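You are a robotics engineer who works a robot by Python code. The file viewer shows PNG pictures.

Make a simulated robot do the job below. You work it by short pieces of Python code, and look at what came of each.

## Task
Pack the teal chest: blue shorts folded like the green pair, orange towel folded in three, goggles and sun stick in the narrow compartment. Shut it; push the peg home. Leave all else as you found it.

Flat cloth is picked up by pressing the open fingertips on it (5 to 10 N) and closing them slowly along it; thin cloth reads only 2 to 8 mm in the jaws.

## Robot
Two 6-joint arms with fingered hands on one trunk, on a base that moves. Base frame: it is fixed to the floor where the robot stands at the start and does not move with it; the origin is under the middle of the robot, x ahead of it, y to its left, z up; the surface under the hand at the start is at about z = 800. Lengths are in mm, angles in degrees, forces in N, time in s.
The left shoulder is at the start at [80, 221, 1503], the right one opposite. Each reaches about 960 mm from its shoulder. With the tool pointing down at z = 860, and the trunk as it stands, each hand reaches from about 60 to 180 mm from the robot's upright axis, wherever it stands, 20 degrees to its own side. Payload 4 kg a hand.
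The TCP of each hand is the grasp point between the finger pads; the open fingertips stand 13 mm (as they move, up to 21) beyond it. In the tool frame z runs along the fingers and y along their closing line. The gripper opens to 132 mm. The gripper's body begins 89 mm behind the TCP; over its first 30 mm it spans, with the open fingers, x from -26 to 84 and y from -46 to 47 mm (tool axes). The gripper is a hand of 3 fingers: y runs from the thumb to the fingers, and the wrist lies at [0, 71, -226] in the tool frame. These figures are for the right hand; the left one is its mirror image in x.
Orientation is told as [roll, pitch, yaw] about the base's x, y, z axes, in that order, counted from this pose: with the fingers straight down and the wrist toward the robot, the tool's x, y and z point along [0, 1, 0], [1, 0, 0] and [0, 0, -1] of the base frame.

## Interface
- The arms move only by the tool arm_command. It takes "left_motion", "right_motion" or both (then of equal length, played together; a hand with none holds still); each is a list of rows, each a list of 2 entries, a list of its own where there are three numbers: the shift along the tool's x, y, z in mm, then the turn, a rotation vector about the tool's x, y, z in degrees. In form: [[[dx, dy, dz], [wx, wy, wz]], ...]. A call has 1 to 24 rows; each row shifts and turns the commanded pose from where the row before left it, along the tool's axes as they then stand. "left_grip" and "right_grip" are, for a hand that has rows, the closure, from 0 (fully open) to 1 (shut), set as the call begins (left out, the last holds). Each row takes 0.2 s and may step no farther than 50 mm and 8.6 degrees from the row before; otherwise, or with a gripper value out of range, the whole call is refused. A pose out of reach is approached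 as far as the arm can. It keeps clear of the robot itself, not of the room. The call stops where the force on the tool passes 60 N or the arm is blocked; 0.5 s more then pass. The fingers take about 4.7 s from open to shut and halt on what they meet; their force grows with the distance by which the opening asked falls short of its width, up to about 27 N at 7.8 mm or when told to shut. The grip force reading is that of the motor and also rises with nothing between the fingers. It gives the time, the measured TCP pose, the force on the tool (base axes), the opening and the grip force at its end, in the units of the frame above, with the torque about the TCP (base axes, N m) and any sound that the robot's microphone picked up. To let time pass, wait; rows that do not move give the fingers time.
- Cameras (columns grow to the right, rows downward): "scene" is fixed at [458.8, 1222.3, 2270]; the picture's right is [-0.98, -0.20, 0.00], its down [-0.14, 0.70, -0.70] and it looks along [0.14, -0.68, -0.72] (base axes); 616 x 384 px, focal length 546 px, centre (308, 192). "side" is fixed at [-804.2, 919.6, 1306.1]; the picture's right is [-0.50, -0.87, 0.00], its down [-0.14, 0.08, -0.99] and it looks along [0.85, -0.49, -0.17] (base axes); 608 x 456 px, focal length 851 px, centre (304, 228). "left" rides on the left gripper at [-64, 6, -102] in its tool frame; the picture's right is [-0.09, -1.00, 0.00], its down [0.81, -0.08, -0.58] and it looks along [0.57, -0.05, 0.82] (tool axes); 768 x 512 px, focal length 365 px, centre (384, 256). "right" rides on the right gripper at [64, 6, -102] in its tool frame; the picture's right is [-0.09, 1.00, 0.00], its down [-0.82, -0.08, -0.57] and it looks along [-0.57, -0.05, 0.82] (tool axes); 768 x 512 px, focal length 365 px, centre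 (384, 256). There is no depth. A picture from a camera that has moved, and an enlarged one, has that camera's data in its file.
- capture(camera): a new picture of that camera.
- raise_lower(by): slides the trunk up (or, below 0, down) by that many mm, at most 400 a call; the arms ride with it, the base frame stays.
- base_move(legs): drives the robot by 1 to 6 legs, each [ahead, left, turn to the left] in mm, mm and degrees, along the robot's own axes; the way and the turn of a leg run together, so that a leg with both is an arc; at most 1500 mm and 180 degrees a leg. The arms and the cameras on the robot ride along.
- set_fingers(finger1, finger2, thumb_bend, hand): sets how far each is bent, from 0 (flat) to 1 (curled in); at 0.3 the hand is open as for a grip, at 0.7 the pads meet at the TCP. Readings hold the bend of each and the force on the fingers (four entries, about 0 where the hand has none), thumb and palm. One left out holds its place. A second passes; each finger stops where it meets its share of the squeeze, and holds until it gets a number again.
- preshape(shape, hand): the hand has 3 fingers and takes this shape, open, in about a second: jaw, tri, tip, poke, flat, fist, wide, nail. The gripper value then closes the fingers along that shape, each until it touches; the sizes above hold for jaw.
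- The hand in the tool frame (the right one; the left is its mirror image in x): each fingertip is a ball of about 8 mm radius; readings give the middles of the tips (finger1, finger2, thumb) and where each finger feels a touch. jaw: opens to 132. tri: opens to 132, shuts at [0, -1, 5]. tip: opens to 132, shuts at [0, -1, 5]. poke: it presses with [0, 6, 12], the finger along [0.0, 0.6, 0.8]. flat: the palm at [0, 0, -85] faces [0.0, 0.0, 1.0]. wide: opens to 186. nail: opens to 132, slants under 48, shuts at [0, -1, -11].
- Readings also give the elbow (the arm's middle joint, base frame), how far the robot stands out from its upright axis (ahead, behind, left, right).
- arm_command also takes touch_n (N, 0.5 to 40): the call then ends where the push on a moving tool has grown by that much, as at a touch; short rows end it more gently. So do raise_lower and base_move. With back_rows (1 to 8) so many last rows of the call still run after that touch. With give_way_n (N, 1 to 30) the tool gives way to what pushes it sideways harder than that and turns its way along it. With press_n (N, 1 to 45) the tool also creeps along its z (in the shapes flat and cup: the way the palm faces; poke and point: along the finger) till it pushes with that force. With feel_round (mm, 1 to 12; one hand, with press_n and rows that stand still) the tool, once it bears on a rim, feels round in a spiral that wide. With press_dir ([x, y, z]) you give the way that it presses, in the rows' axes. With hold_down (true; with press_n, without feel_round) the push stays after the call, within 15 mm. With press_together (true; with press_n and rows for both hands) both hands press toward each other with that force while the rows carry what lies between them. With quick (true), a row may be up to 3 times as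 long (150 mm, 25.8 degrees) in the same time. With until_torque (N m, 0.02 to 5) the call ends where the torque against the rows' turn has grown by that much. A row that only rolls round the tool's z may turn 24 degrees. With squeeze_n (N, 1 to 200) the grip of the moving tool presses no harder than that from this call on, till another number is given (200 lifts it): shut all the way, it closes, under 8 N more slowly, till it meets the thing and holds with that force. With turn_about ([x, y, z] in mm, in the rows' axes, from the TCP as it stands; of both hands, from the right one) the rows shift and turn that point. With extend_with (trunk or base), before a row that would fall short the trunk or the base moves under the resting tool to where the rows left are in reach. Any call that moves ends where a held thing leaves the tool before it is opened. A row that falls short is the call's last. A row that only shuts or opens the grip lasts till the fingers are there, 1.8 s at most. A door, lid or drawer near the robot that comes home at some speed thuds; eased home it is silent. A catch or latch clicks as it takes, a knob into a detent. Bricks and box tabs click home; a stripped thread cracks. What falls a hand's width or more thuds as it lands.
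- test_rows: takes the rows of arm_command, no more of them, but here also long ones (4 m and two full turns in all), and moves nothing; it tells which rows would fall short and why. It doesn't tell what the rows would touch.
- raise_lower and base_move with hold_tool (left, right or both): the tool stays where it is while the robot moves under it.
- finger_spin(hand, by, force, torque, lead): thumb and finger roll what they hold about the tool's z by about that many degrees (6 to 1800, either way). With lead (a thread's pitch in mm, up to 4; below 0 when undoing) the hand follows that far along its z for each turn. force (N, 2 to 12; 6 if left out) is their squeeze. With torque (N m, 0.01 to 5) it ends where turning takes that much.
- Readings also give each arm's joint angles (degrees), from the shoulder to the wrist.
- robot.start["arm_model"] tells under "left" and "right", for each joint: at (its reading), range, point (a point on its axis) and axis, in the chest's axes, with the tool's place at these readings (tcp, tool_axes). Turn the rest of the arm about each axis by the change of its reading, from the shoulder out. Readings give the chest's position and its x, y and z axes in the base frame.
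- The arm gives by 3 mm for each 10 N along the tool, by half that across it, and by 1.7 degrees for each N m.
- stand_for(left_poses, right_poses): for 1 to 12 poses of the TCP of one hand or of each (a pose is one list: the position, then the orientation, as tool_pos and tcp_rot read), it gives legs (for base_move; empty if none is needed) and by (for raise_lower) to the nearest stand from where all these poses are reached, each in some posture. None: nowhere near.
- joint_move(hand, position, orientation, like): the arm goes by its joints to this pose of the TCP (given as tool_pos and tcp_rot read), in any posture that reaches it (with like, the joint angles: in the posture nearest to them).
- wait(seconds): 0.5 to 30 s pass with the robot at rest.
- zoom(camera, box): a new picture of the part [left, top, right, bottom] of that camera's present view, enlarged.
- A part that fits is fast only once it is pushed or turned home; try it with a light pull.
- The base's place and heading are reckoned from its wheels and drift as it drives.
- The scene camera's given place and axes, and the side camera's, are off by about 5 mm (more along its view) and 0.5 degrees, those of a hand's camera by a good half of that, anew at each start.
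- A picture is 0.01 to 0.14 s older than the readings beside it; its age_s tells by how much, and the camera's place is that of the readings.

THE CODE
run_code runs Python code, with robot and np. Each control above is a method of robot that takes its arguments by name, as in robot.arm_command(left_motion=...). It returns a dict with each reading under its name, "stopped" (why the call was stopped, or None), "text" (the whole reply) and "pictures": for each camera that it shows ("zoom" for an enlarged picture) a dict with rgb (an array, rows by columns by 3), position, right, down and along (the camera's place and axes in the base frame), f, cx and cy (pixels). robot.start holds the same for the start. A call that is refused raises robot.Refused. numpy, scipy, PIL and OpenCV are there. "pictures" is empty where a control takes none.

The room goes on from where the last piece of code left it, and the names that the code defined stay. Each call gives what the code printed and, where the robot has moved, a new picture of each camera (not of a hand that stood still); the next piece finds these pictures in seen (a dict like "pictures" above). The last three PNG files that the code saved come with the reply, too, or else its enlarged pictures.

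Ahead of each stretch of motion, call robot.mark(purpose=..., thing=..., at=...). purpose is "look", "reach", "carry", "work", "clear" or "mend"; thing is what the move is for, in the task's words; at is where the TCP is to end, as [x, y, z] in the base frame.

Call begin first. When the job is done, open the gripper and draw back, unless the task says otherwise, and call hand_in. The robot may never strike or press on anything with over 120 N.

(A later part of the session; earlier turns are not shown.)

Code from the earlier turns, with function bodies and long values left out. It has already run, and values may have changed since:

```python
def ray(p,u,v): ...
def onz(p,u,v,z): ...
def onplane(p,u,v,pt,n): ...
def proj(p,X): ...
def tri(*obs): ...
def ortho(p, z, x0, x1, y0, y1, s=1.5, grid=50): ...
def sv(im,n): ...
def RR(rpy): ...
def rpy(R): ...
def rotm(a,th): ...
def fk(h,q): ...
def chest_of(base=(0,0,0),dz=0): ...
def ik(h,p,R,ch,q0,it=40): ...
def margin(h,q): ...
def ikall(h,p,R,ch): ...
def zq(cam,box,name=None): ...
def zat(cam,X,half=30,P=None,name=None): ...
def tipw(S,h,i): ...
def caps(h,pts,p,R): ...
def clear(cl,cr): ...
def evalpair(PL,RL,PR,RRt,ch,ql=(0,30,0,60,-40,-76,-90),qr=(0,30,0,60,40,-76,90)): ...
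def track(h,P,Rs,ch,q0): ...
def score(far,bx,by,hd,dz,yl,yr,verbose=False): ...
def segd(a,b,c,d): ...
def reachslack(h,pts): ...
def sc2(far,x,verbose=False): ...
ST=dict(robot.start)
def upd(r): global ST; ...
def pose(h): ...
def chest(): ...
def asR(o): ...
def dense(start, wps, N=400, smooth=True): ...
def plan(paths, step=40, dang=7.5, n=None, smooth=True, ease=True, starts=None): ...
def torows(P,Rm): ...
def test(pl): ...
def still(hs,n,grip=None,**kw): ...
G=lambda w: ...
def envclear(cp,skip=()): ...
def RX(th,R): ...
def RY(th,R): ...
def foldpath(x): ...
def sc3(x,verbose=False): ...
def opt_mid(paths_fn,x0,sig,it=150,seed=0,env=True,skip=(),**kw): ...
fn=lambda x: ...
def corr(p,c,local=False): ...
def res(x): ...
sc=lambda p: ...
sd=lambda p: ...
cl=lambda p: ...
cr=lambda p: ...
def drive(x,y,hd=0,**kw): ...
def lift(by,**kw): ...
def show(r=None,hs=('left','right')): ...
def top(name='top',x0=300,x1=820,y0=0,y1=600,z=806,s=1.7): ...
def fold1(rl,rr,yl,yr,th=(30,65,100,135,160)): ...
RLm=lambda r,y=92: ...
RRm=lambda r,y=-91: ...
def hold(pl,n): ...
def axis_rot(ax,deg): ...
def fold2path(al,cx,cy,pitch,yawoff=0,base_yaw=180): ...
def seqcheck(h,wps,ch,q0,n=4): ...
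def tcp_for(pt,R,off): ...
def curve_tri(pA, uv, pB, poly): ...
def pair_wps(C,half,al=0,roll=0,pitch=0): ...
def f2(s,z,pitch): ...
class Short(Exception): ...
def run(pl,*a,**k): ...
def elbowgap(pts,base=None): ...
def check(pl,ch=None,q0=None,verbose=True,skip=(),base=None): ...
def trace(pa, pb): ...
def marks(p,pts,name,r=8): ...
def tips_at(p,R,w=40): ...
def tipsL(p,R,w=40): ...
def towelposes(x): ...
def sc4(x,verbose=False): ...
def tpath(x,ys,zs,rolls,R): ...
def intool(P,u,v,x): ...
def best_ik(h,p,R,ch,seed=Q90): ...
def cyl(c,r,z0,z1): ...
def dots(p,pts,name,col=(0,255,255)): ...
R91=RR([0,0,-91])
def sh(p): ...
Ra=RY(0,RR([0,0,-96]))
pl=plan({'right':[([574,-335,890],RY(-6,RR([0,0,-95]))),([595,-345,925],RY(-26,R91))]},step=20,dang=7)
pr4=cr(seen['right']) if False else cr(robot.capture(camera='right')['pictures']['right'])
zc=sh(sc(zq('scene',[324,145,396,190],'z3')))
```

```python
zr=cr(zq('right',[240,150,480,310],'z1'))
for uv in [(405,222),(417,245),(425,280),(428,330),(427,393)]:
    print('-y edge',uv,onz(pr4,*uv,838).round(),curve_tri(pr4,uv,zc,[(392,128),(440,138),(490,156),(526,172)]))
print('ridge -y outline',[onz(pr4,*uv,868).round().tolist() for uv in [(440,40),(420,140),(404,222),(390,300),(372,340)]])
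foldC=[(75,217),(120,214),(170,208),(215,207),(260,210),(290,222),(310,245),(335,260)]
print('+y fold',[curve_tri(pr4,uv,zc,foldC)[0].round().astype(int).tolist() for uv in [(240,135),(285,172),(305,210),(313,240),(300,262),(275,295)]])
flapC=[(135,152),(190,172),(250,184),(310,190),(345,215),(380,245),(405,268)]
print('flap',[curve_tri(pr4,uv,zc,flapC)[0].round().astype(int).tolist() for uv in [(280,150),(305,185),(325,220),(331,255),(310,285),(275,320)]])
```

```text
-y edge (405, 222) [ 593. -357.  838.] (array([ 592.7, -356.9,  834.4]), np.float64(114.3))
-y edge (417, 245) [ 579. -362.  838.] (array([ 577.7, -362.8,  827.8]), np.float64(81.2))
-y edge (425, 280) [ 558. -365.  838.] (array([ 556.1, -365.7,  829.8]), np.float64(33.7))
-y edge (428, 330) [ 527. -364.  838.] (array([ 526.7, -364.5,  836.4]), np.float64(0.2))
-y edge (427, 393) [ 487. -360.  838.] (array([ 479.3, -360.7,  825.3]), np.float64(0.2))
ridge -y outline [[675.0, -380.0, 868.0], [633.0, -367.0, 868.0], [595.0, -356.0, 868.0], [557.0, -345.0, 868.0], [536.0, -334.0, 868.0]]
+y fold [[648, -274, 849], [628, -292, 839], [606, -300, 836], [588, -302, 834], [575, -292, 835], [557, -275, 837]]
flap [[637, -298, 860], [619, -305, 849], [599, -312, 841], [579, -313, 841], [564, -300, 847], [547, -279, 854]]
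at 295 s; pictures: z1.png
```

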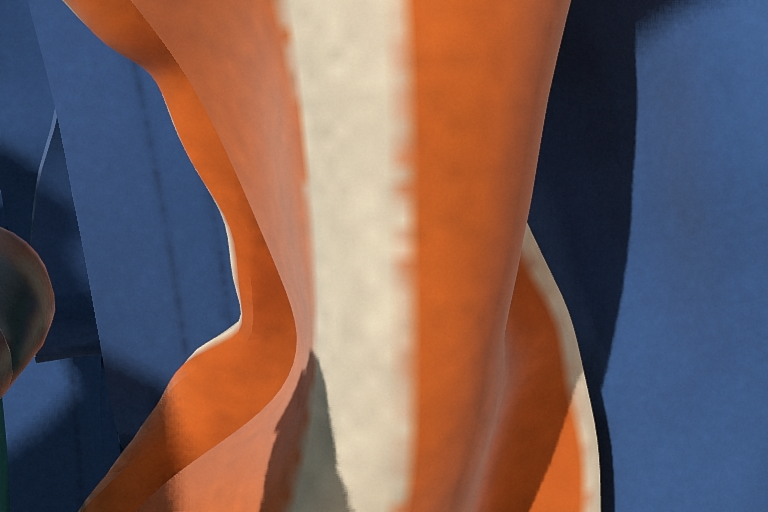

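```python
Ra=RR([0,0,-88])
pl=plan({'right':[([578,-375,900],RY(-12,R91)),([570,-384,868],RY(-2,Ra)),([569,-376,852],Ra),([569,-362,843],Ra)]},step=9,dang=3.5)
o,q=check(pl,skip=('chest',))
robot.mark(purpose='mend',thing='orange towel: right edge',at=[569,-362,843])
r=run(pl,grip={'right':G(25)})
```

```text
rows 13 L err 0 marg 16 dq 0 | R err 0 marg 20 dq 4 | clear 162 at 0 env (87, 'lid', 5, 'right', 11) elbow 146 qend {'left': [-19, 28, 0, 75, 16, -67, 156], 'right': [10, 17, 0, 65, 39, -92, 75]}
t 298.1 stopped: None base [22.6, -128.7, 0.2] chestz 1502.3 {}
  right [568.4, -362.3, 843.9] [-0.1, 0.2, -87.9] F [0.0, -1.9, 2.2] w 24.2 gf 0.1 ff [0.1, 0.0, 0.0, 0.0, 0.0, 0.0] q [11, 16, 0, 67, 39, -92, 76]
   > left_touch : [[-8.5, 15.4, 4.9], [7.2, 14.7, 5.9], [-1.6, -14.5, 4.1]]
at 298 s; pictures: scene, right, side
```

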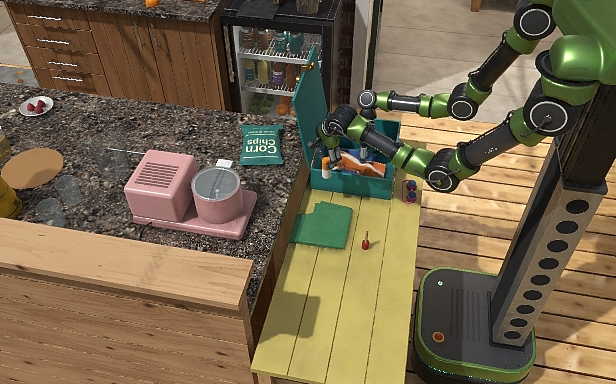

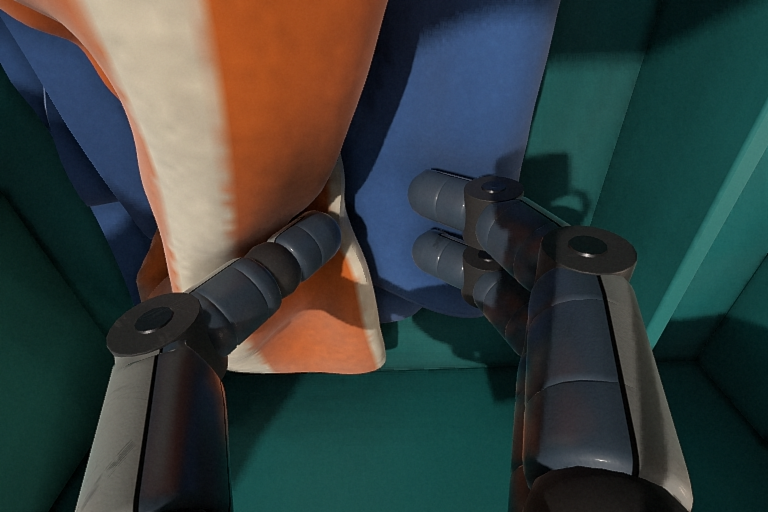

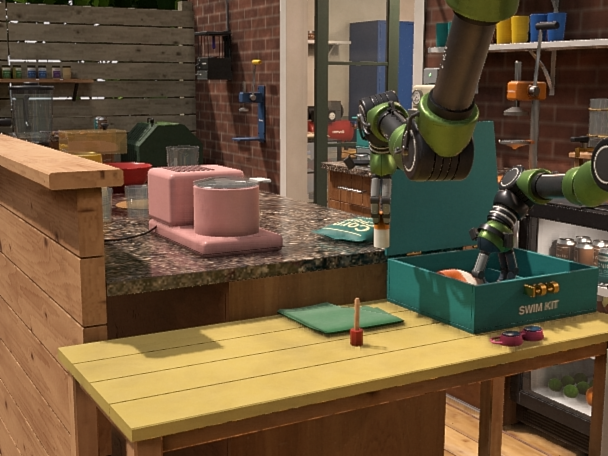

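```python
pl=plan({'right':[([568.5,-351,843.5],Ra)]},n=5)
r=run(pl,grip={'right':1},tail=2)
zr=cr(zq('right',[240,130,480,290],'z1'))
```

```text
t 301.7 stopped: None base [22.6, -128.7, 0.2] chestz 1502.2 {}
  right [568.6, -351.0, 842.7] [-0.1, 0.2, -87.9] F [-0.3, -1.8, 1.9] w 0.0 gf 26.6 ff [0.0, 0.0, 0.0, 0.0, 0.0, 0.1] q [9, 16, 0, 67, 39, -92, 77]
   > left_mean force : [0.65, -0.28, -0.87]
   > left_touch : [[-9.2, 16.2, 4.3], [6.9, 15.5, 4.9], [-0.3, -14.6, 4.1]]
   > right_mean force : [-0.58, -1.73, 2.12]
at 302 s; pictures: scene, right, side, z1.png
```

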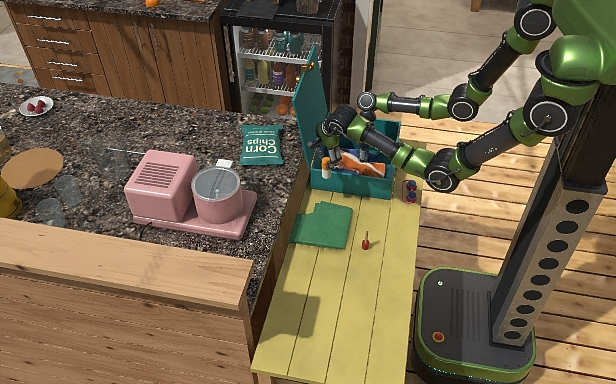

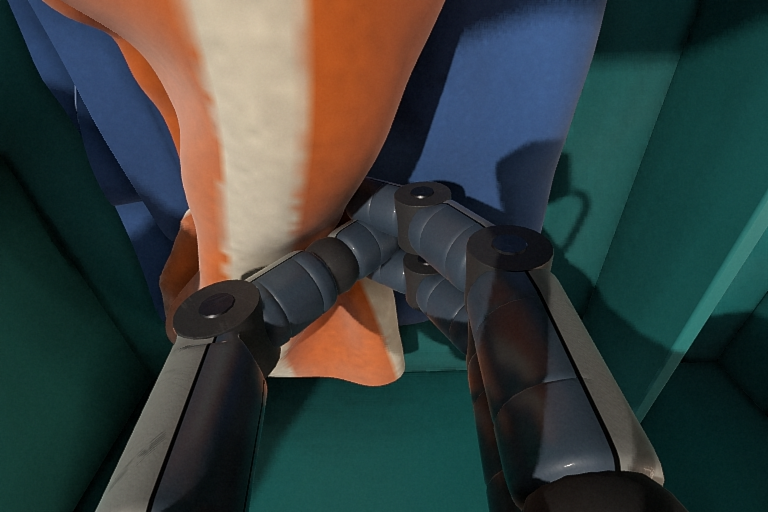

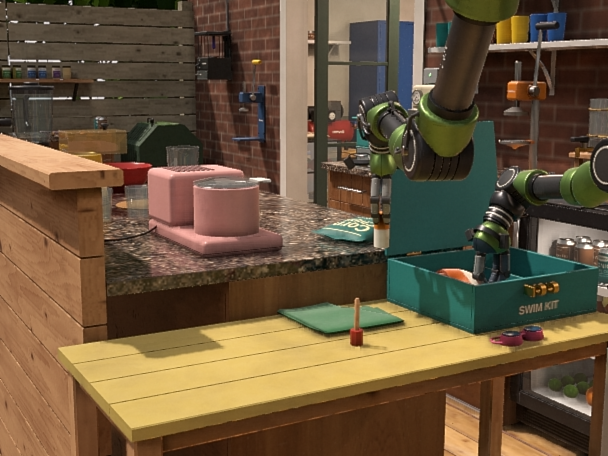

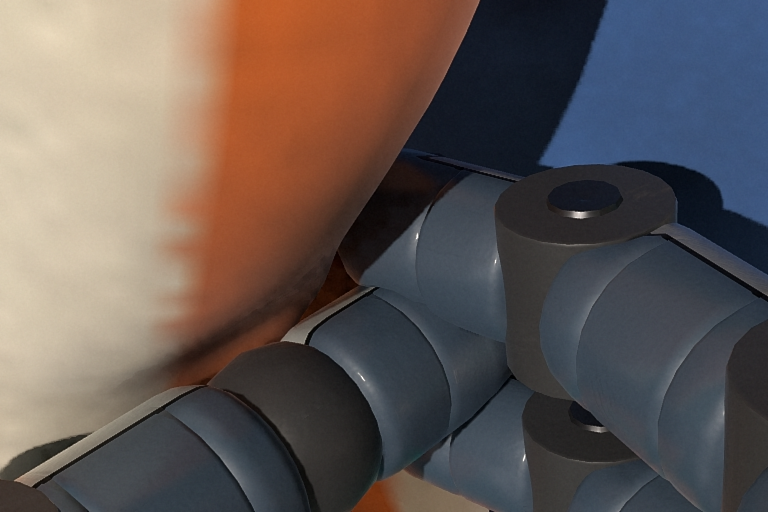

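```python
pl=plan({'right':[([568.5,-385,842],Ra)]},n=7)
robot.mark(purpose='mend',thing='orange towel: right edge',at=[568,-400,842])
r=run(pl)
zc=sh(sc(zq('scene',[324,138,396,183],'z3')))
```

```text
t 303.9 stopped: None base [22.6, -128.7, 0.2] chestz 1502.2 {}
  right [568.5, -384.8, 842.1] [0.0, -0.2, -87.9] F [0.5, -0.1, 0.5] w 0.0 gf 27.0 ff [0.0, 0.1, 0.1, 0.0, 0.1, 0.1] q [13, 17, 0, 65, 38, -93, 73]
   > left_touch : [[-9.2, 16.0, 5.0], [6.9, 14.6, 4.8], [-1.2, -14.9, 4.1]]
at 304 s; pictures: scene, right, side, z3.png
```

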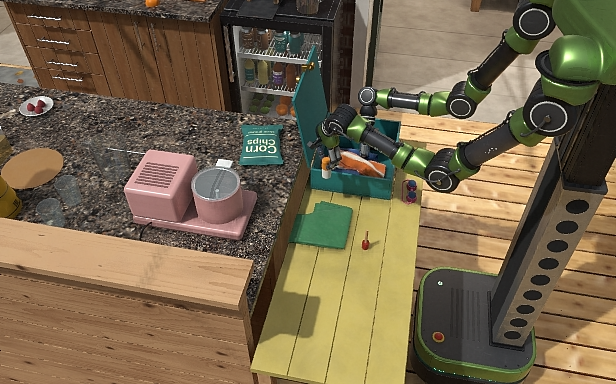

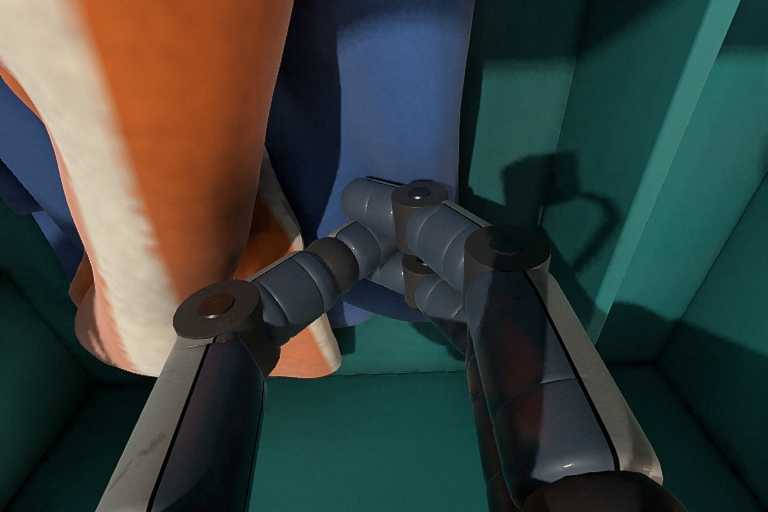

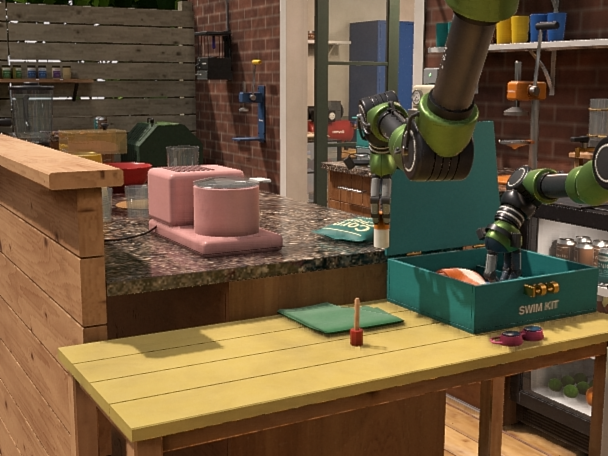

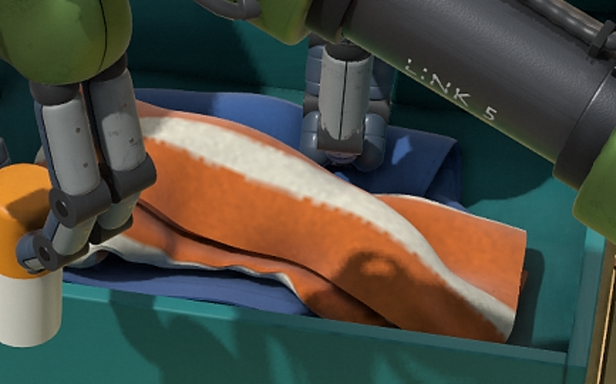

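```python
pl=plan({'right':[([575,-385,880],RY(-5,Ra)),([620,-345,925],RY(-22,RR([0,0,-82]))),([660,-305,930],RY(-32,RR([0,0,-75])))]},step=20,dang=7)
o,q=check(pl,skip=('chest',))
robot.mark(purpose='mend',thing='orange towel: far left corner',at=[660,-305,930])
r=run(pl,grip={'right':G(60)})
pr5=cr(robot.capture(camera='right')['pictures']['right'])
zc=sh(sc(zq('scene',[324,145,396,190],'z3')))
zl=cl(zq('left',[400,170,580,290],'z2'))
```

```text
rows 9 L err 0 marg 16 dq 0 | R err 0 marg 20 dq 5 | clear 96 at 9 env (49, 'lid', 4, 'right', 9) elbow 178 qend {'left': [-19, 28, 0, 76, 16, -67, 156], 'right': [3, 11, 0, 83, 40, -80, 59]}
t 306.6 stopped: None base [22.6, -128.7, 0.2] chestz 1502.2 {}
  right [660.2, -305.0, 930.2] [31.2, -8.0, -77.6] F [0.2, -0.7, 0.2] w 60.0 gf 0.1 ff [0.0, 0.0, 0.0, 0.0, 0.0, 0.1] q [3, 11, 0, 84, 40, -80, 59]
   > left_touch : [[-8.8, 16.0, 5.0], [7.1, 15.5, 5.9], [-1.5, -15.5, 4.2]]
at 307 s; pictures: scene, right, side, z3.png, z2.png
```

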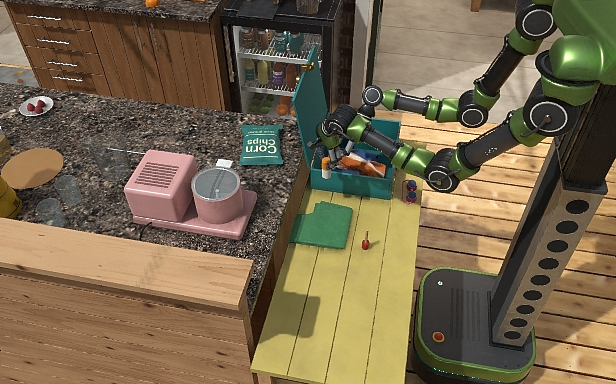

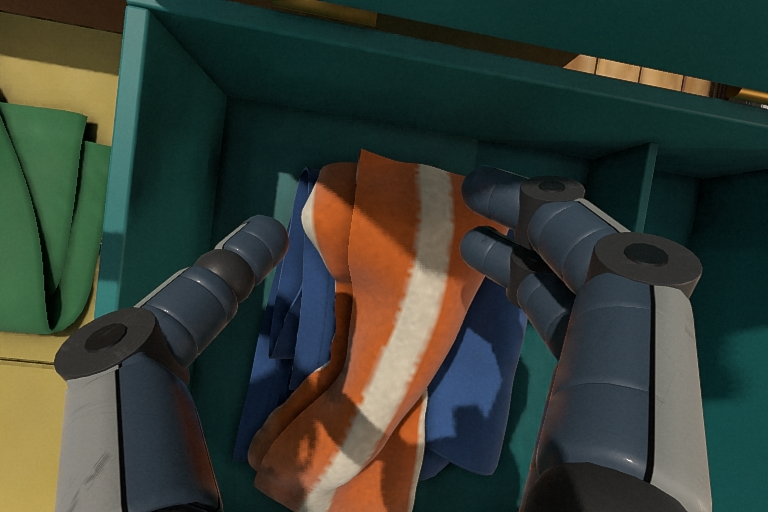

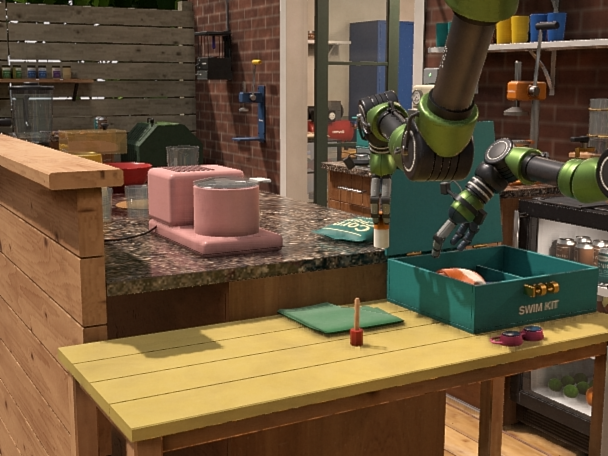

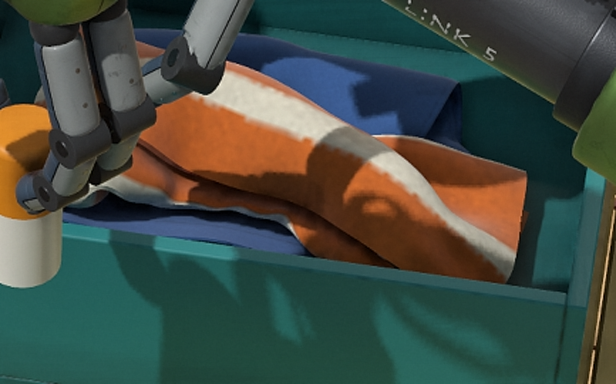

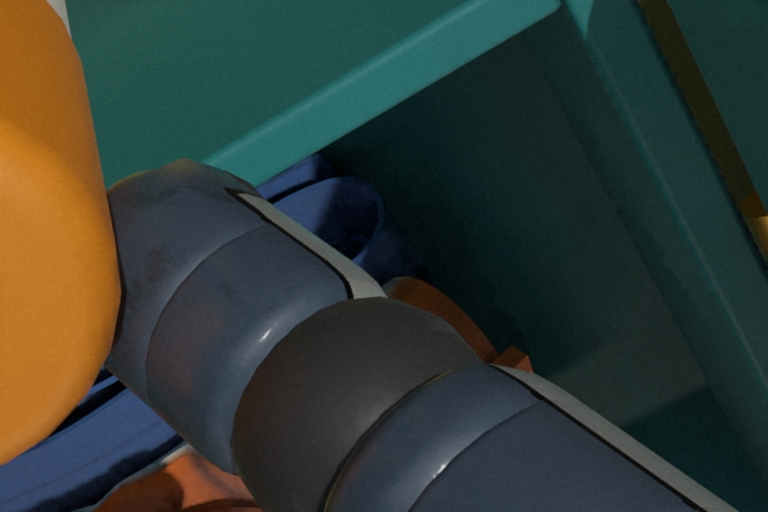

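```python
zr=cr(zq('right',[260,120,500,300],'z1'))
print('flap corner',tri((pr5,362,149),(zl,514,347)))
print('low corner',tri((pr5,322,167),(zl,392,280)),tri((pr5,322,167),(pr4,238,32)))
print('lobe outer',tri((pr5,302,215),(pr4,217,100)))
print('lobe near',tri((pr5,336,280),(pr4,278,166)))
for uv in [(362,149),(420,165),(465,175),(352,215),(349,270),(302,215),(322,167),(336,280)]: print(uv,[onz(pr5,*uv,zz).round().astype(int).tolist() for zz in (840,860)])
print('stripe+',[curve_tri(pr5,uv,zc,[(190,96),(240,113),(290,140),(340,160),(390,185),(430,215),(470,255),(510,283)])[0].round().astype(int).tolist() for uv in [(408,285),(395,320),(378,365),(360,405)]])
print('shorts corner',tri((pr5,307,167),(zl,320,152)))
```

```text
flap corner (array([ 703.2, -297.4,  860.3]), [1.1, 1.1])
low corner (array([ 691.3, -276.7,  849.5]), [2.7, 2.7]) (array([ 696.1, -279.6,  848.7]), [3.0, 3.0])
lobe outer (array([ 665.4, -270.2,  858.3]), [1.3, 1.3])
lobe near (array([ 631.8, -291.7,  845.3]), [1.2, 1.2])
(362, 149) [[709, -298, 840], [704, -298, 860]]
(420, 165) [[705, -332, 840], [701, -329, 860]]
(465, 175) [[703, -360, 840], [699, -354, 860]]
(352, 215) [[671, -297, 840], [670, -297, 860]]
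(349, 270) [[639, -299, 840], [641, -299, 860]]
(302, 215) [[667, -269, 840], [666, -271, 860]]
(322, 167) [[695, -277, 840], [692, -278, 860]]
(336, 280) [[632, -292, 840], [635, -293, 860]]
stripe+ [[638, -330, 870], [620, -324, 875], [594, -320, 869], [570, -314, 864]]
shorts corner (array([ 692.9, -263.4,  815.3]), [5.3, 5.3])
at 307 s; pictures: z1.png
```

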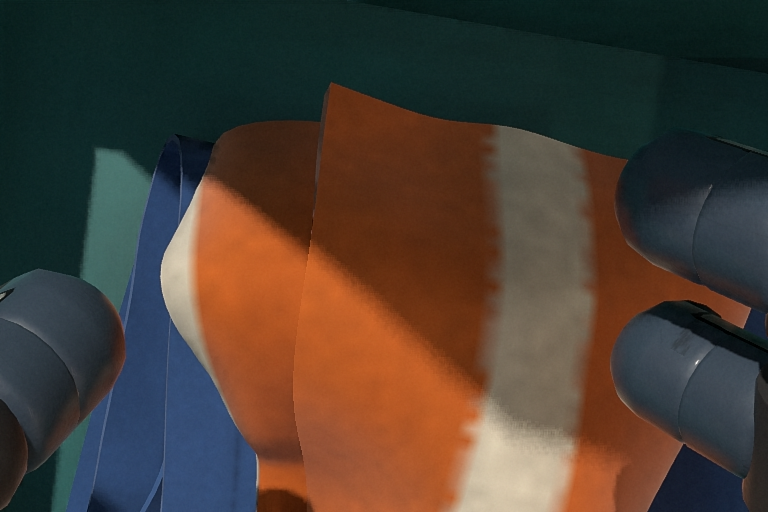

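```python
Rc=RY(-9,RR([0,0,-166]))
pl=plan({'right':[([662,-292,925],RY(-18,RR([0,0,-130]))),([666,-286,900],RY(-10,RR([0,0,-163]))),([671,-285,852],Rc)]},step=16,dang=7.5)
o,q=check(pl,skip=('chest',))
p=np.array([671,-285,852.])
print('knuckle',p+Rc@[0,-55,-52],'tips',p+Rc@[0,-37,4],p+Rc@[12,37,5],p+Rc@[-12,37,5])
pl2=plan({'right':[([676,-272,885],Rc),([684,-252,890],Rc),([688,-245,855],RY(-14,RR([0,0,-166])))]},starts={'right':(p,Rc)},step=10,dang=5)
o2,q2=check(pl2,q0=q,skip=('chest',))
```

```text
rows 16 L err 0 marg 16 dq 0 | R err 0 marg 6 dq 12 | clear 70 at 13 env (42, 'lid', 3, 'right', 16) elbow 168 qend {'left': [-19, 28, 0, 76, 16, -67, 156], 'right': [-5, 15, 0, 66, 9, -33, 166]}
knuckle [ 715.57 -271.69  911.71] tips [ 707.08 -276.05  853.67] [ 639.19 -305.59  841.9 ] [ 633.46 -282.31  840.99]
rows 10 L err 0 marg 16 dq 0 | R err 9 marg 0 dq 4 | clear 31 at 8 env (25, 'lid', 4, 'right', 7) elbow 181 qend {'left': [-19, 28, 0, 76, 16, -67, 156], 'right': [-10, 17, 0, 64, 1, -26, 172]}
at 307 s; pictures: none, as the robot has not moved
```

```python
Rc=RY(-9,RR([0,0,-158]))
p=np.array([670,-284,852.])
pl=plan({'right':[([662,-292,925],RY(-18,RR([0,0,-125]))),([665,-285,900],RY(-10,RR([0,0,-155]))),(p,Rc)]},step=16,dang=7.5)
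o,q=check(pl,skip=('chest',))
print('knuckle',p+Rc@[0,-55,-52],'tips',p+Rc@[0,-39,4],p+Rc@[12,39,5],p+Rc@[-12,39,5])
Rd=RY(-14,RR([0,0,-154]))
pl2=plan({'right':[([676,-272,885],Rc),([684,-256,890],RY(-11,RR([0,0,-155]))),([688,-250,855],Rd)]},starts={'right':(p,Rc)},step=10,dang=5)
o2,q2=check(pl2,q0=q,skip=('chest',))
print('knuckle end',np.array([688,-250,855])+Rd@[0,-50,-52])
if o[1:,4].min()>8 and o2[1:,4].min()>4:
    robot.mark(purpose='mend',thing='orange towel: far left corner',at=p.tolist())
    r=run(pl,grip={'right':G(62)})
```

```text
rows 15 L err 0 marg 16 dq 0 | R err 0 marg 21 dq 11 | clear 69 at 12 env (41, 'lid', 5, 'right', 7) elbow 172 qend {'left': [-19, 28, 0, 76, 16, -67, 156], 'right': [-4, 16, 0, 66, 18, -36, 151]}
knuckle [ 712.23 -263.4   911.34] tips [ 706.34 -269.39  853.71] [ 639.51 -309.74  842.11] [ 630.63 -287.48  840.7 ]
rows 9 L err 0 marg 16 dq 0 | R err 0 marg 17 dq 3 | clear 36 at 7 env (25, 'lid', 4, 'right', 6) elbow 185 qend {'left': [-19, 28, 0, 76, 16, -67, 156], 'right': [-8, 17, 0, 63, 21, -30, 147]}
knuckle end [ 719.02 -228.08  916.33]
t 310.0 stopped: None base [22.6, -128.7, 0.2] chestz 1502.3 {}
  right [669.4, -284.1, 852.3] [3.4, 8.1, -157.4] F [0.3, -0.5, 1.3] w 61.4 gf 0.0 ff [0.0, 0.1, 0.1, 0.1, 0.1, 0.1] q [-4, 15, 0, 68, 18, -36, 150]
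   > left_touch : [[-8.6, 15.8, 5.0], [6.6, 14.5, 4.9], [-1.1, -14.7, 3.9]]
at 310 s; pictures: scene, right, side
```

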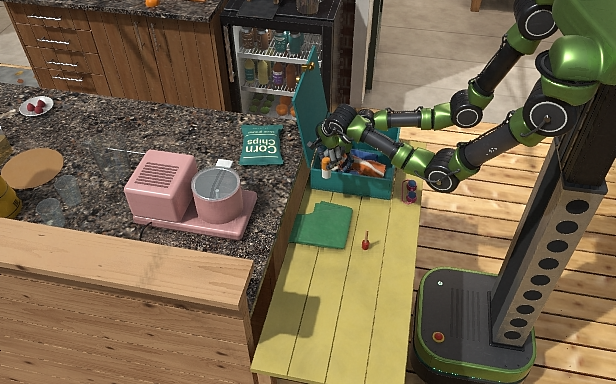

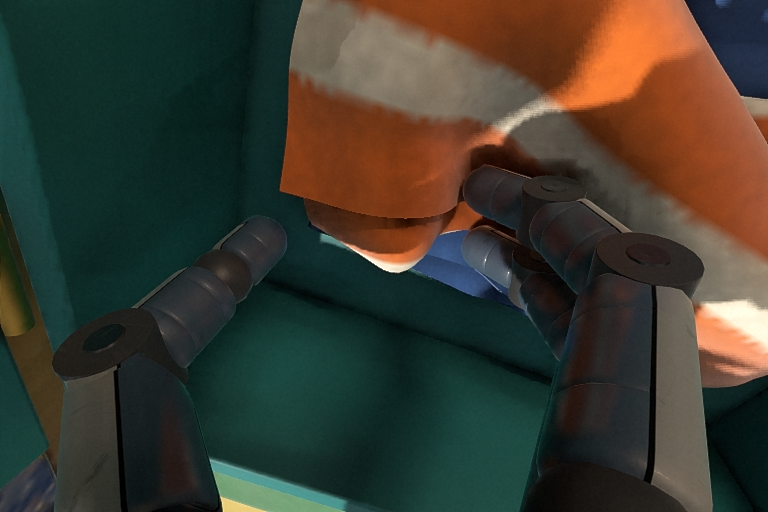

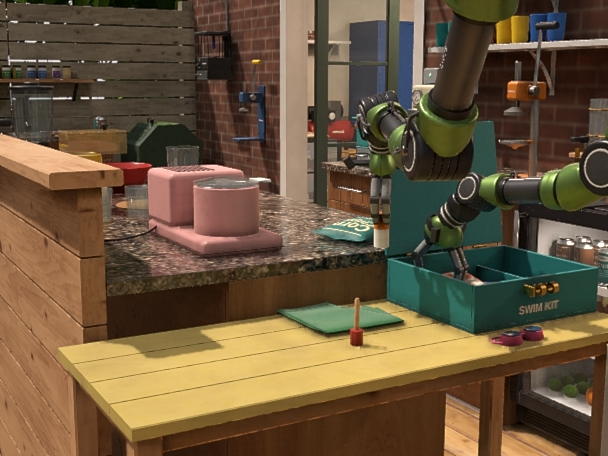

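```python
Rc2=RY(-5,RR([0,0,-158]))
pl=plan({'right':[([671,-291,850.5],Rc2)]},n=2)
r=run(pl,grip={'right':1},tail=2)
if ST['right_finger_force']<15: r=still(['right'],4)
zc=sh(sc(zq('scene',[324,145,396,190],'z3')))
```

```text
t 311.3 stopped: None base [22.6, -128.7, 0.2] chestz 1502.2 {}
  right [670.7, -291.2, 850.3] [1.9, 5.0, -158.0] F [-0.3, -0.4, 1.0] w 31.6 gf 0.1 ff [0.1, 0.0, 0.0, 0.0, 0.0, 0.1] q [-3, 17, 0, 65, 18, -40, 151]
   > left_mean force : [0.8, -0.36, -0.81]
   > left_touch : [[-9.2, 15.8, 5.3], [6.4, 15.3, 4.6], [0.1, -15.5, 3.0]]
   > right_mean force : [-0.27, -0.25, 0.98]
t 312.8 stopped: None base [22.6, -128.7, 0.2] chestz 1502.2 {}
  right [670.7, -291.1, 850.4] [1.9, 5.0, -158.0] F [-0.4, -0.6, 0.9] w 2.2 gf 27.0 ff [0.1, 0.0, 0.1, 0.0, 0.1, 0.0] q [-3, 17, 0, 65, 18, -40, 151]
   > left_mean force : [0.83, -0.4, -0.79]
   > left_touch : [[-9.5, 15.7, 5.2], [7.5, 14.7, 4.7], [-0.6, -15.2, 3.7]]
   > right_mean force : [-0.31, -0.56, 0.92]
at 313 s; pictures: scene, right, side, z3.png
```

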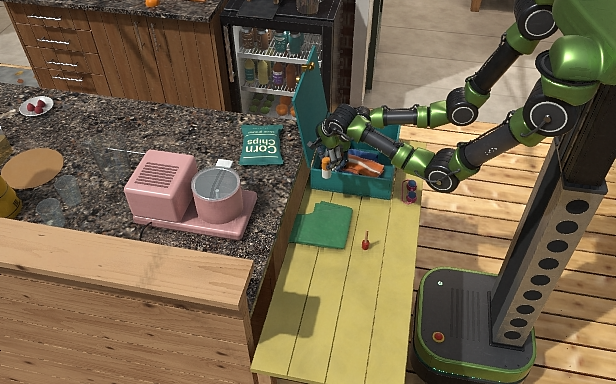

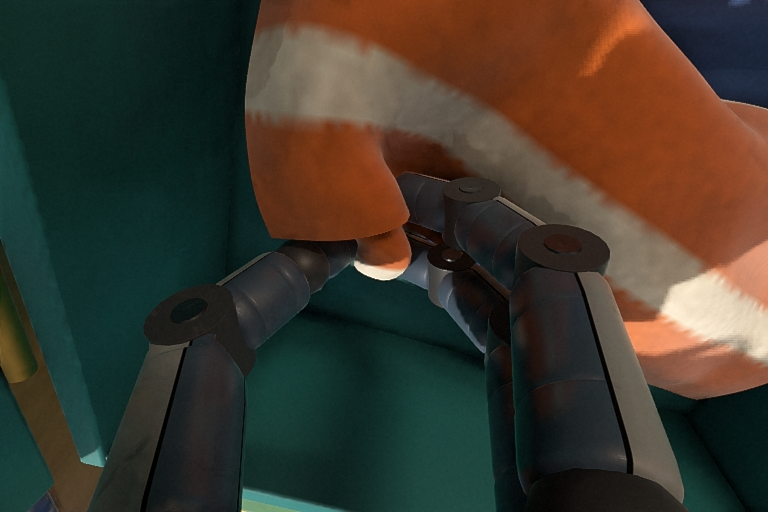

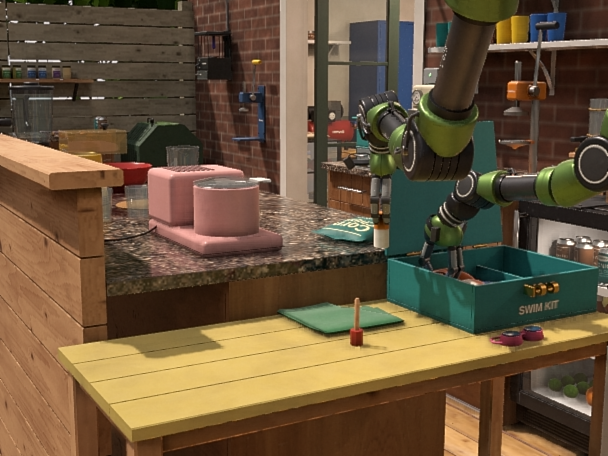

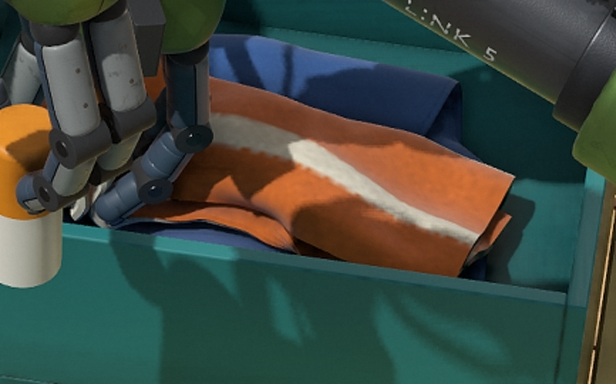

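```python
pl=plan({'right':[([673,-281,874],Rc2),([679,-258,880],RY(-9,RR([0,0,-155])))]},step=8,dang=4)
o,q=check(pl,skip=('chest',))
r=run(pl)
zc=sh(sc(zq('scene',[324,145,396,190],'z3')))
zl=cl(zq('left',[290,190,560,380],'z2'))
```

```text
rows 7 L err 0 marg 16 dq 0 | R err 0 marg 18 dq 2 | clear 42 at 7 env (32, 'lid', 5, 'right', 7) elbow 188 qend {'left': [-19, 28, 0, 76, 16, -67, 156], 'right': [-7, 17, 0, 69, 17, -40, 152]}
t 317.3 stopped: None base [22.6, -128.7, 0.2] chestz 1502.2 {}
  right [678.9, -257.9, 880.0] [3.6, 7.9, -155.0] F [0.2, -1.0, -0.1] w 2.4 gf 26.7 ff [0.1, 0.0, 0.0, 0.0, 0.0, 0.0] q [-7, 16, 0, 71, 16, -40, 153]
   > left_touch : [[-8.5, 16.2, 5.4], [7.0, 15.0, 4.6], [-0.9, -14.6, 3.7]]
at 317 s; pictures: scene, right, side, z3.png, z2.png
```

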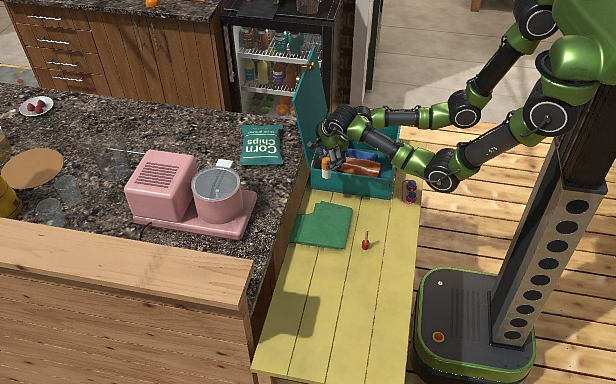

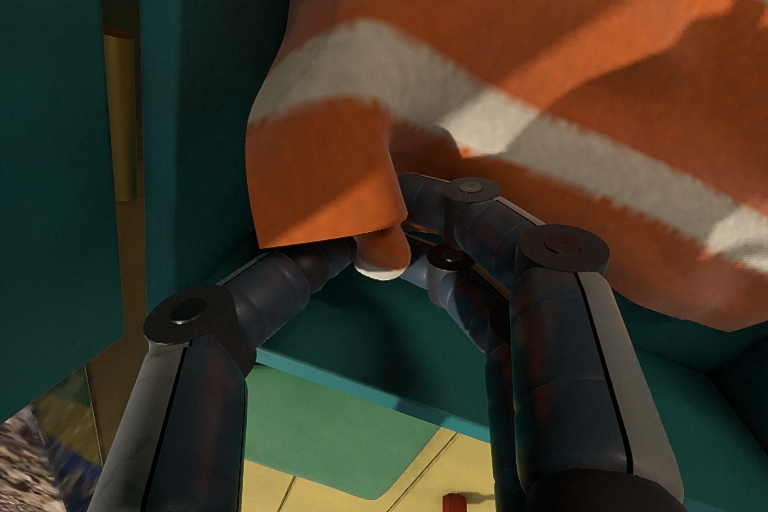

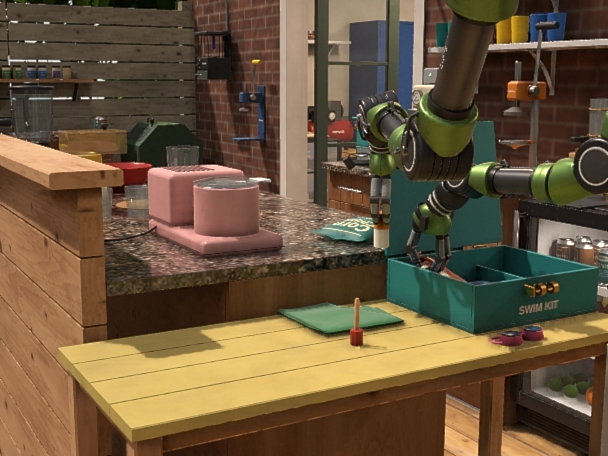

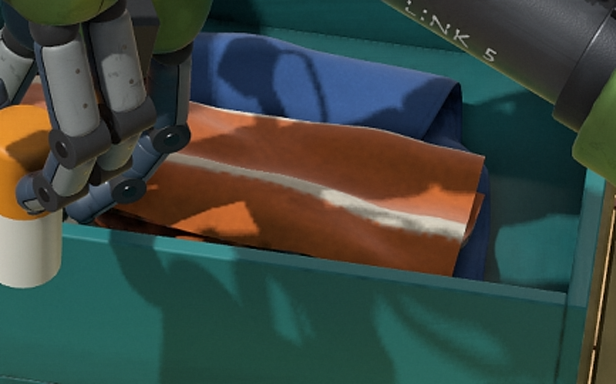

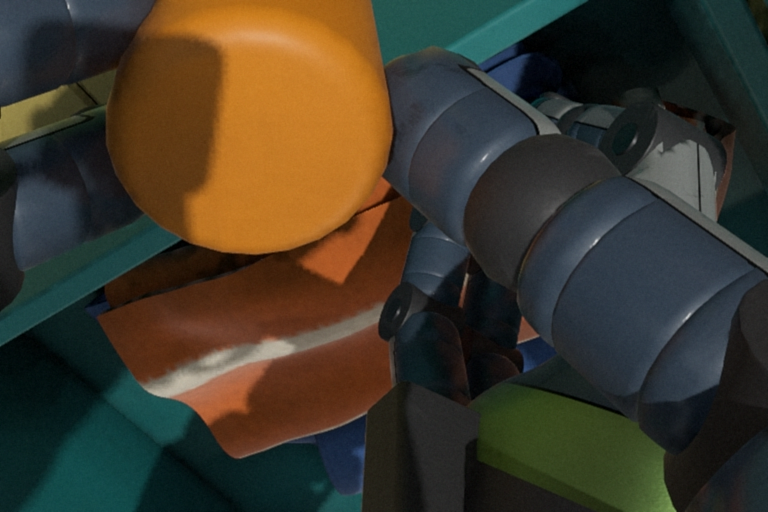

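```python
Rd=RY(-16,RR([0,0,-156]))
pl=plan({'right':[([680,-256,858],RY(-13,RR([0,0,-155]))),([674,-256,850],Rd),([664,-256,849],Rd)]},step=7,dang=4)
o,q=check(pl,skip=('chest',))
r=run(pl)
zc=sh(sc(zq('scene',[324,145,396,190],'z1')))
robot.mark(purpose='clear',thing='orange towel',at=[600,-320,950])
pl=plan({'right':[([676,-255,853],Rd)]},n=6)
r=run(pl,grip={'right':G(50)})
pl=plan({'right':[([668,-256,895],Rd),([645,-285,935],RY(-22,RR([0,0,-130]))),([615,-320,945],RY(-28,R91))]},step=22,dang=8)
o,q=check(pl,skip=('chest',))
r=run(pl)
zc=sh(sc(zq('scene',[324,145,396,190],'z3')))
zl=cl(zq('left',[290,190,560,380],'z2'))
```

```text
rows 7 L err 0 marg 16 dq 0 | R err 0 marg 20 dq 3 | clear 42 at 0 env (33, 'lid', 5, 'right', 1) elbow 164 qend {'left': [-19, 28, 0, 76, 16, -67, 156], 'right': [-8, 11, 0, 69, 19, -27, 149]}
t 319.3 stopped: None base [22.6, -128.7, 0.2] chestz 1502.3 {}
  right [664.7, -255.8, 848.7] [6.7, 14.6, -154.7] F [1.4, -0.3, 0.9] w 2.8 gf 27.1 ff [0.0, 0.0, 0.0, 0.0, 0.0, 0.1] q [-8, 11, 0, 70, 20, -28, 148]
   > left_touch : [[-8.8, 16.4, 4.6], [7.4, 15.3, 5.2], [-0.9, -15.4, 4.8]]
t 321.2 stopped: None base [22.6, -128.7, 0.2] chestz 1502.2 {}
  right [675.3, -255.1, 853.3] [6.7, 14.5, -155.3] F [-0.1, -0.9, 0.4] w 34.0 gf 3.4 ff [0.1, 0.0, 0.0, 0.0, 0.1, 0.0] q [-8, 12, 0, 69, 18, -28, 150]
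   > left_touch : [[-9.2, 16.9, 4.7], [6.8, 15.3, 4.8], [-1.2, -14.7, 3.7]]
rows 11 L err 0 marg 16 dq 0 | R err 0 marg 19 dq 13 | clear 43 at 2 env (40, 'lid', 4, 'right', 2) elbow 145 qend {'left': [-19, 28, 0, 76, 16, -67, 156], 'right': [6, 4, 0, 94, 44, -79, 73]}
t 324.0 stopped: None base [22.6, -128.7, 0.2] chestz 1502.3 {}
  right [614.9, -320.4, 944.4] [28.2, 0.8, -90.9] F [0.8, -0.2, 0.4] w 48.8 gf 0.1 ff [0.0, 0.0, 0.0, 0.1, 0.0, 0.1] q [7, 3, 0, 95, 44, -78, 73]
   > left_touch : [[-9.3, 16.0, 4.9], [7.2, 15.1, 5.7], [-0.9, -14.5, 3.8]]
at 324 s; pictures: scene, right, side, z1.png, z3.png, z2.png
```

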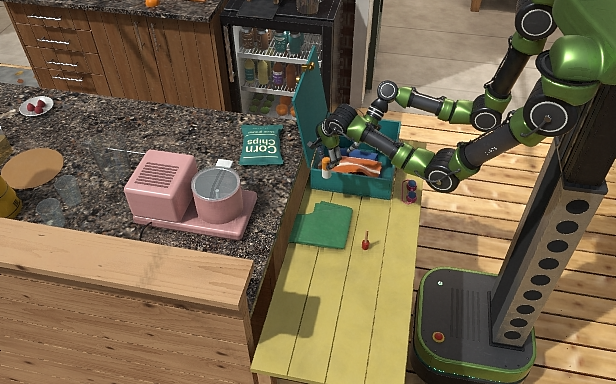

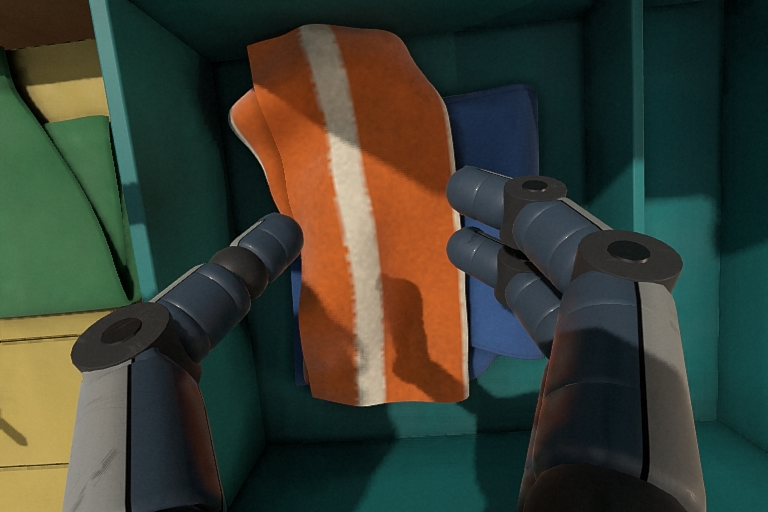

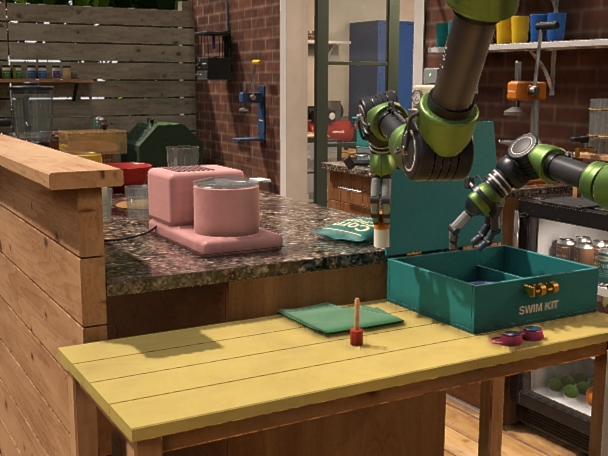

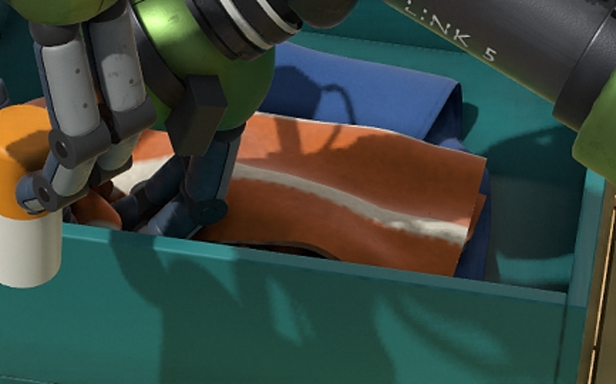

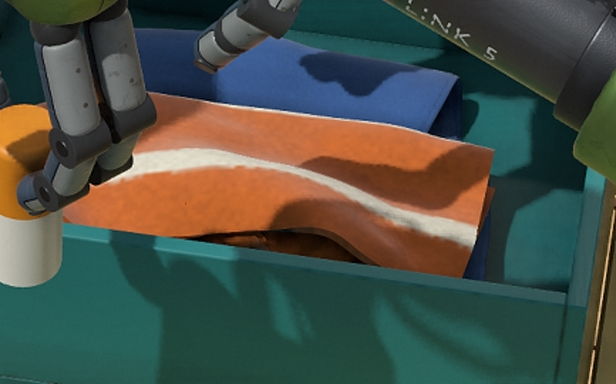

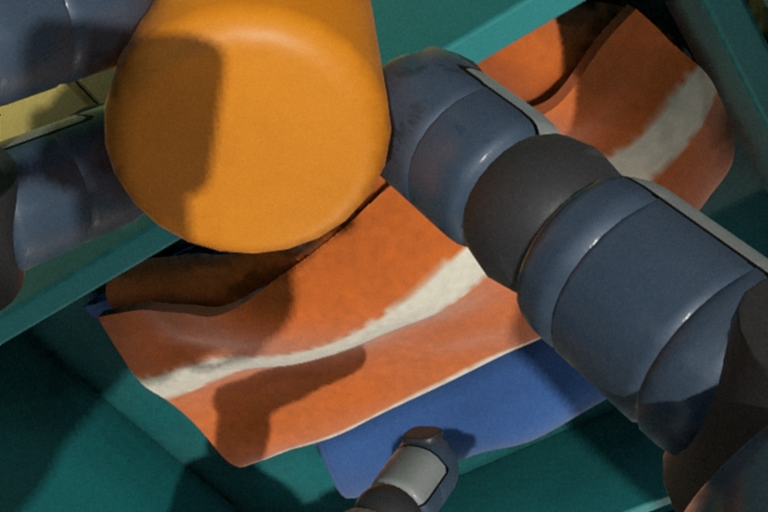

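```python
pr6=cr(robot.capture(camera='right')['pictures']['right'])
zr=cr(zq('right',[200,0,500,200],'z1'))
zl2=cl(zq('left',[430,160,580,260],'z2'))
print('flap far corner',tri((pr6,248,46),(zl,630,7)))
print('stripe far',tri((pr6,317,25),(zl,706,78)))
print('near -y',tri((pr6,467,400),(zl,240,466)),'near flap',tri((pr6,313,397),(zl,101,316)))
print('-y edge',[curve_tri(pr6,uv,zc,[(130,90),(220,105),(300,115),(400,127),(492,149)])[0].round().astype(int).tolist() for uv in [(455,170),(462,240),(467,320)]])
print('flap edge',[curve_tri(pr6,uv,zl,[(101,316),(170,313),(225,311),(290,270),(345,220),(385,185)])[0].round().astype(int).tolist() for uv in [(300,270),(300,320),(306,365)]])
print('stripe',[curve_tri(pr6,uv,zc,[(110,180),(160,170),(220,170),(280,178),(340,196),(400,226),(474,246)])[0].round().astype(int).tolist() for uv in [(330,150),(340,220),(353,290),(358,350)]])
sv(ortho(pr6,838,440,750,-470,-200,s=2),'z4')
```

```text
flap far corner (array([ 723.6, -251.5,  848.6]), [0.8, 0.8])
stripe far (array([ 732.4, -291.8,  843.6]), [0.5, 0.5])
near -y (array([ 493.1, -360.5,  837.7]), [0.9, 0.9]) near flap (array([ 503.4, -257.9,  836.8]), [0.0, 0.0])
-y edge [[643, -364, 840], [600, -366, 838], [549, -365, 839]]
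flap edge [[594, -267, 856], [565, -265, 863], [533, -261, 851]]
stripe [[661, -292, 851], [621, -295, 861], [579, -297, 859], [538, -294, 848]]
at 324 s; pictures: z1.png, z2.png, z4.png
```

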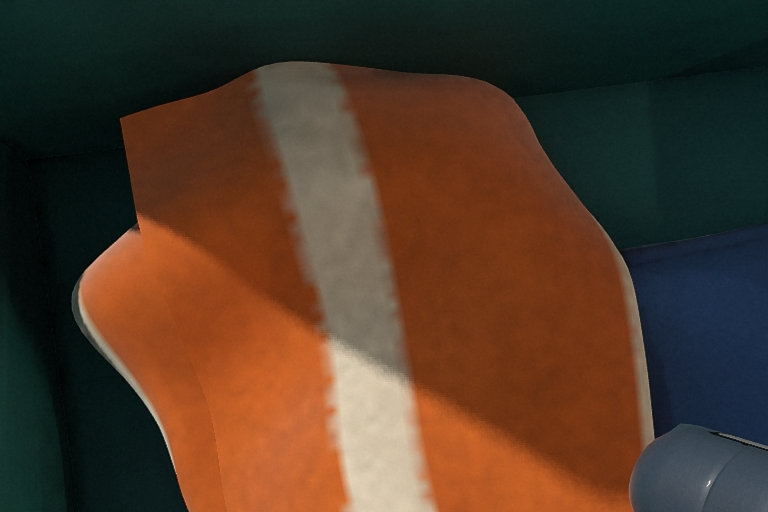

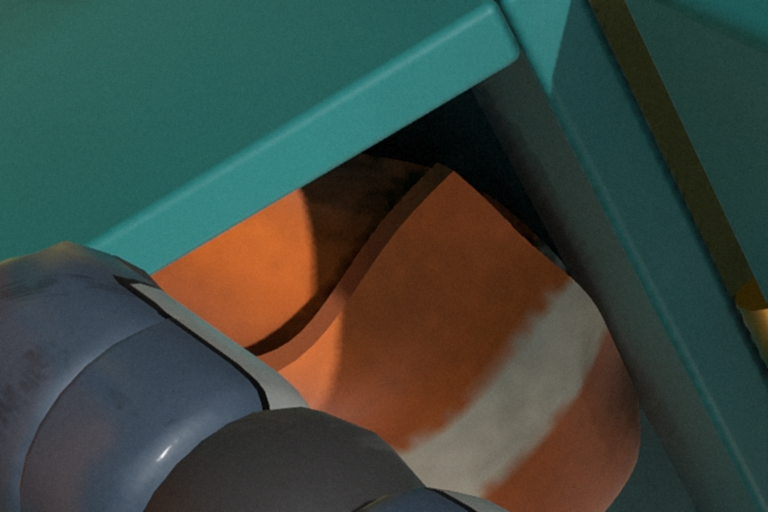

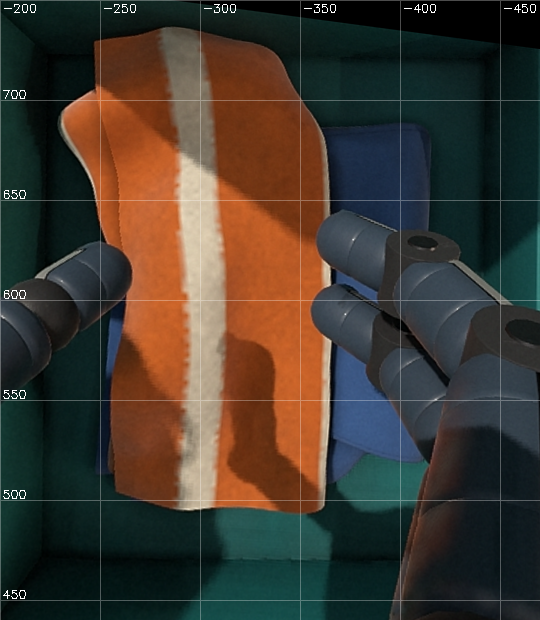

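```python
Rg=RY(-4,RR([0,0,-86]))
pl=plan({'right':[([500,-285,950],RY(-18,RR([0,0,-89]))),([400,-260,935],RY(-10,RR([0,0,-87]))),([368,-255,880],Rg)]},step=32,dang=6)
o,q=check(pl)
robot.mark(purpose='reach',thing='goggles',at=[367,-255,822])
r=run(pl,grip={'right':G(118)})
```

```text
rows 10 L err 0 marg 16 dq 0 | R err 0 marg 25 dq 4 | clear 129 at 1 env (7, 'chest', 4, 'right', 6) elbow 74 qend {'left': [-19, 28, 0, 75, 16, -67, 156], 'right': [-5, -19, 0, 110, 40, -87, 89]}
t 326.6 stopped: None base [22.6, -128.7, 0.2] chestz 1502.3 {}
  right [368.0, -254.6, 879.2] [4.1, -0.5, -86.1] F [0.2, -1.0, 0.8] w 117.2 gf 0.0 ff [0.0, 0.0, 0.0, 0.0, 0.1, 0.0] q [-5, -20, 0, 111, 39, -87, 89]
   > left_touch : [[-9.3, 16.8, 5.7], [6.8, 15.2, 4.6], [-1.0, -14.8, 3.8]]
at 327 s; pictures: scene, right, side
```

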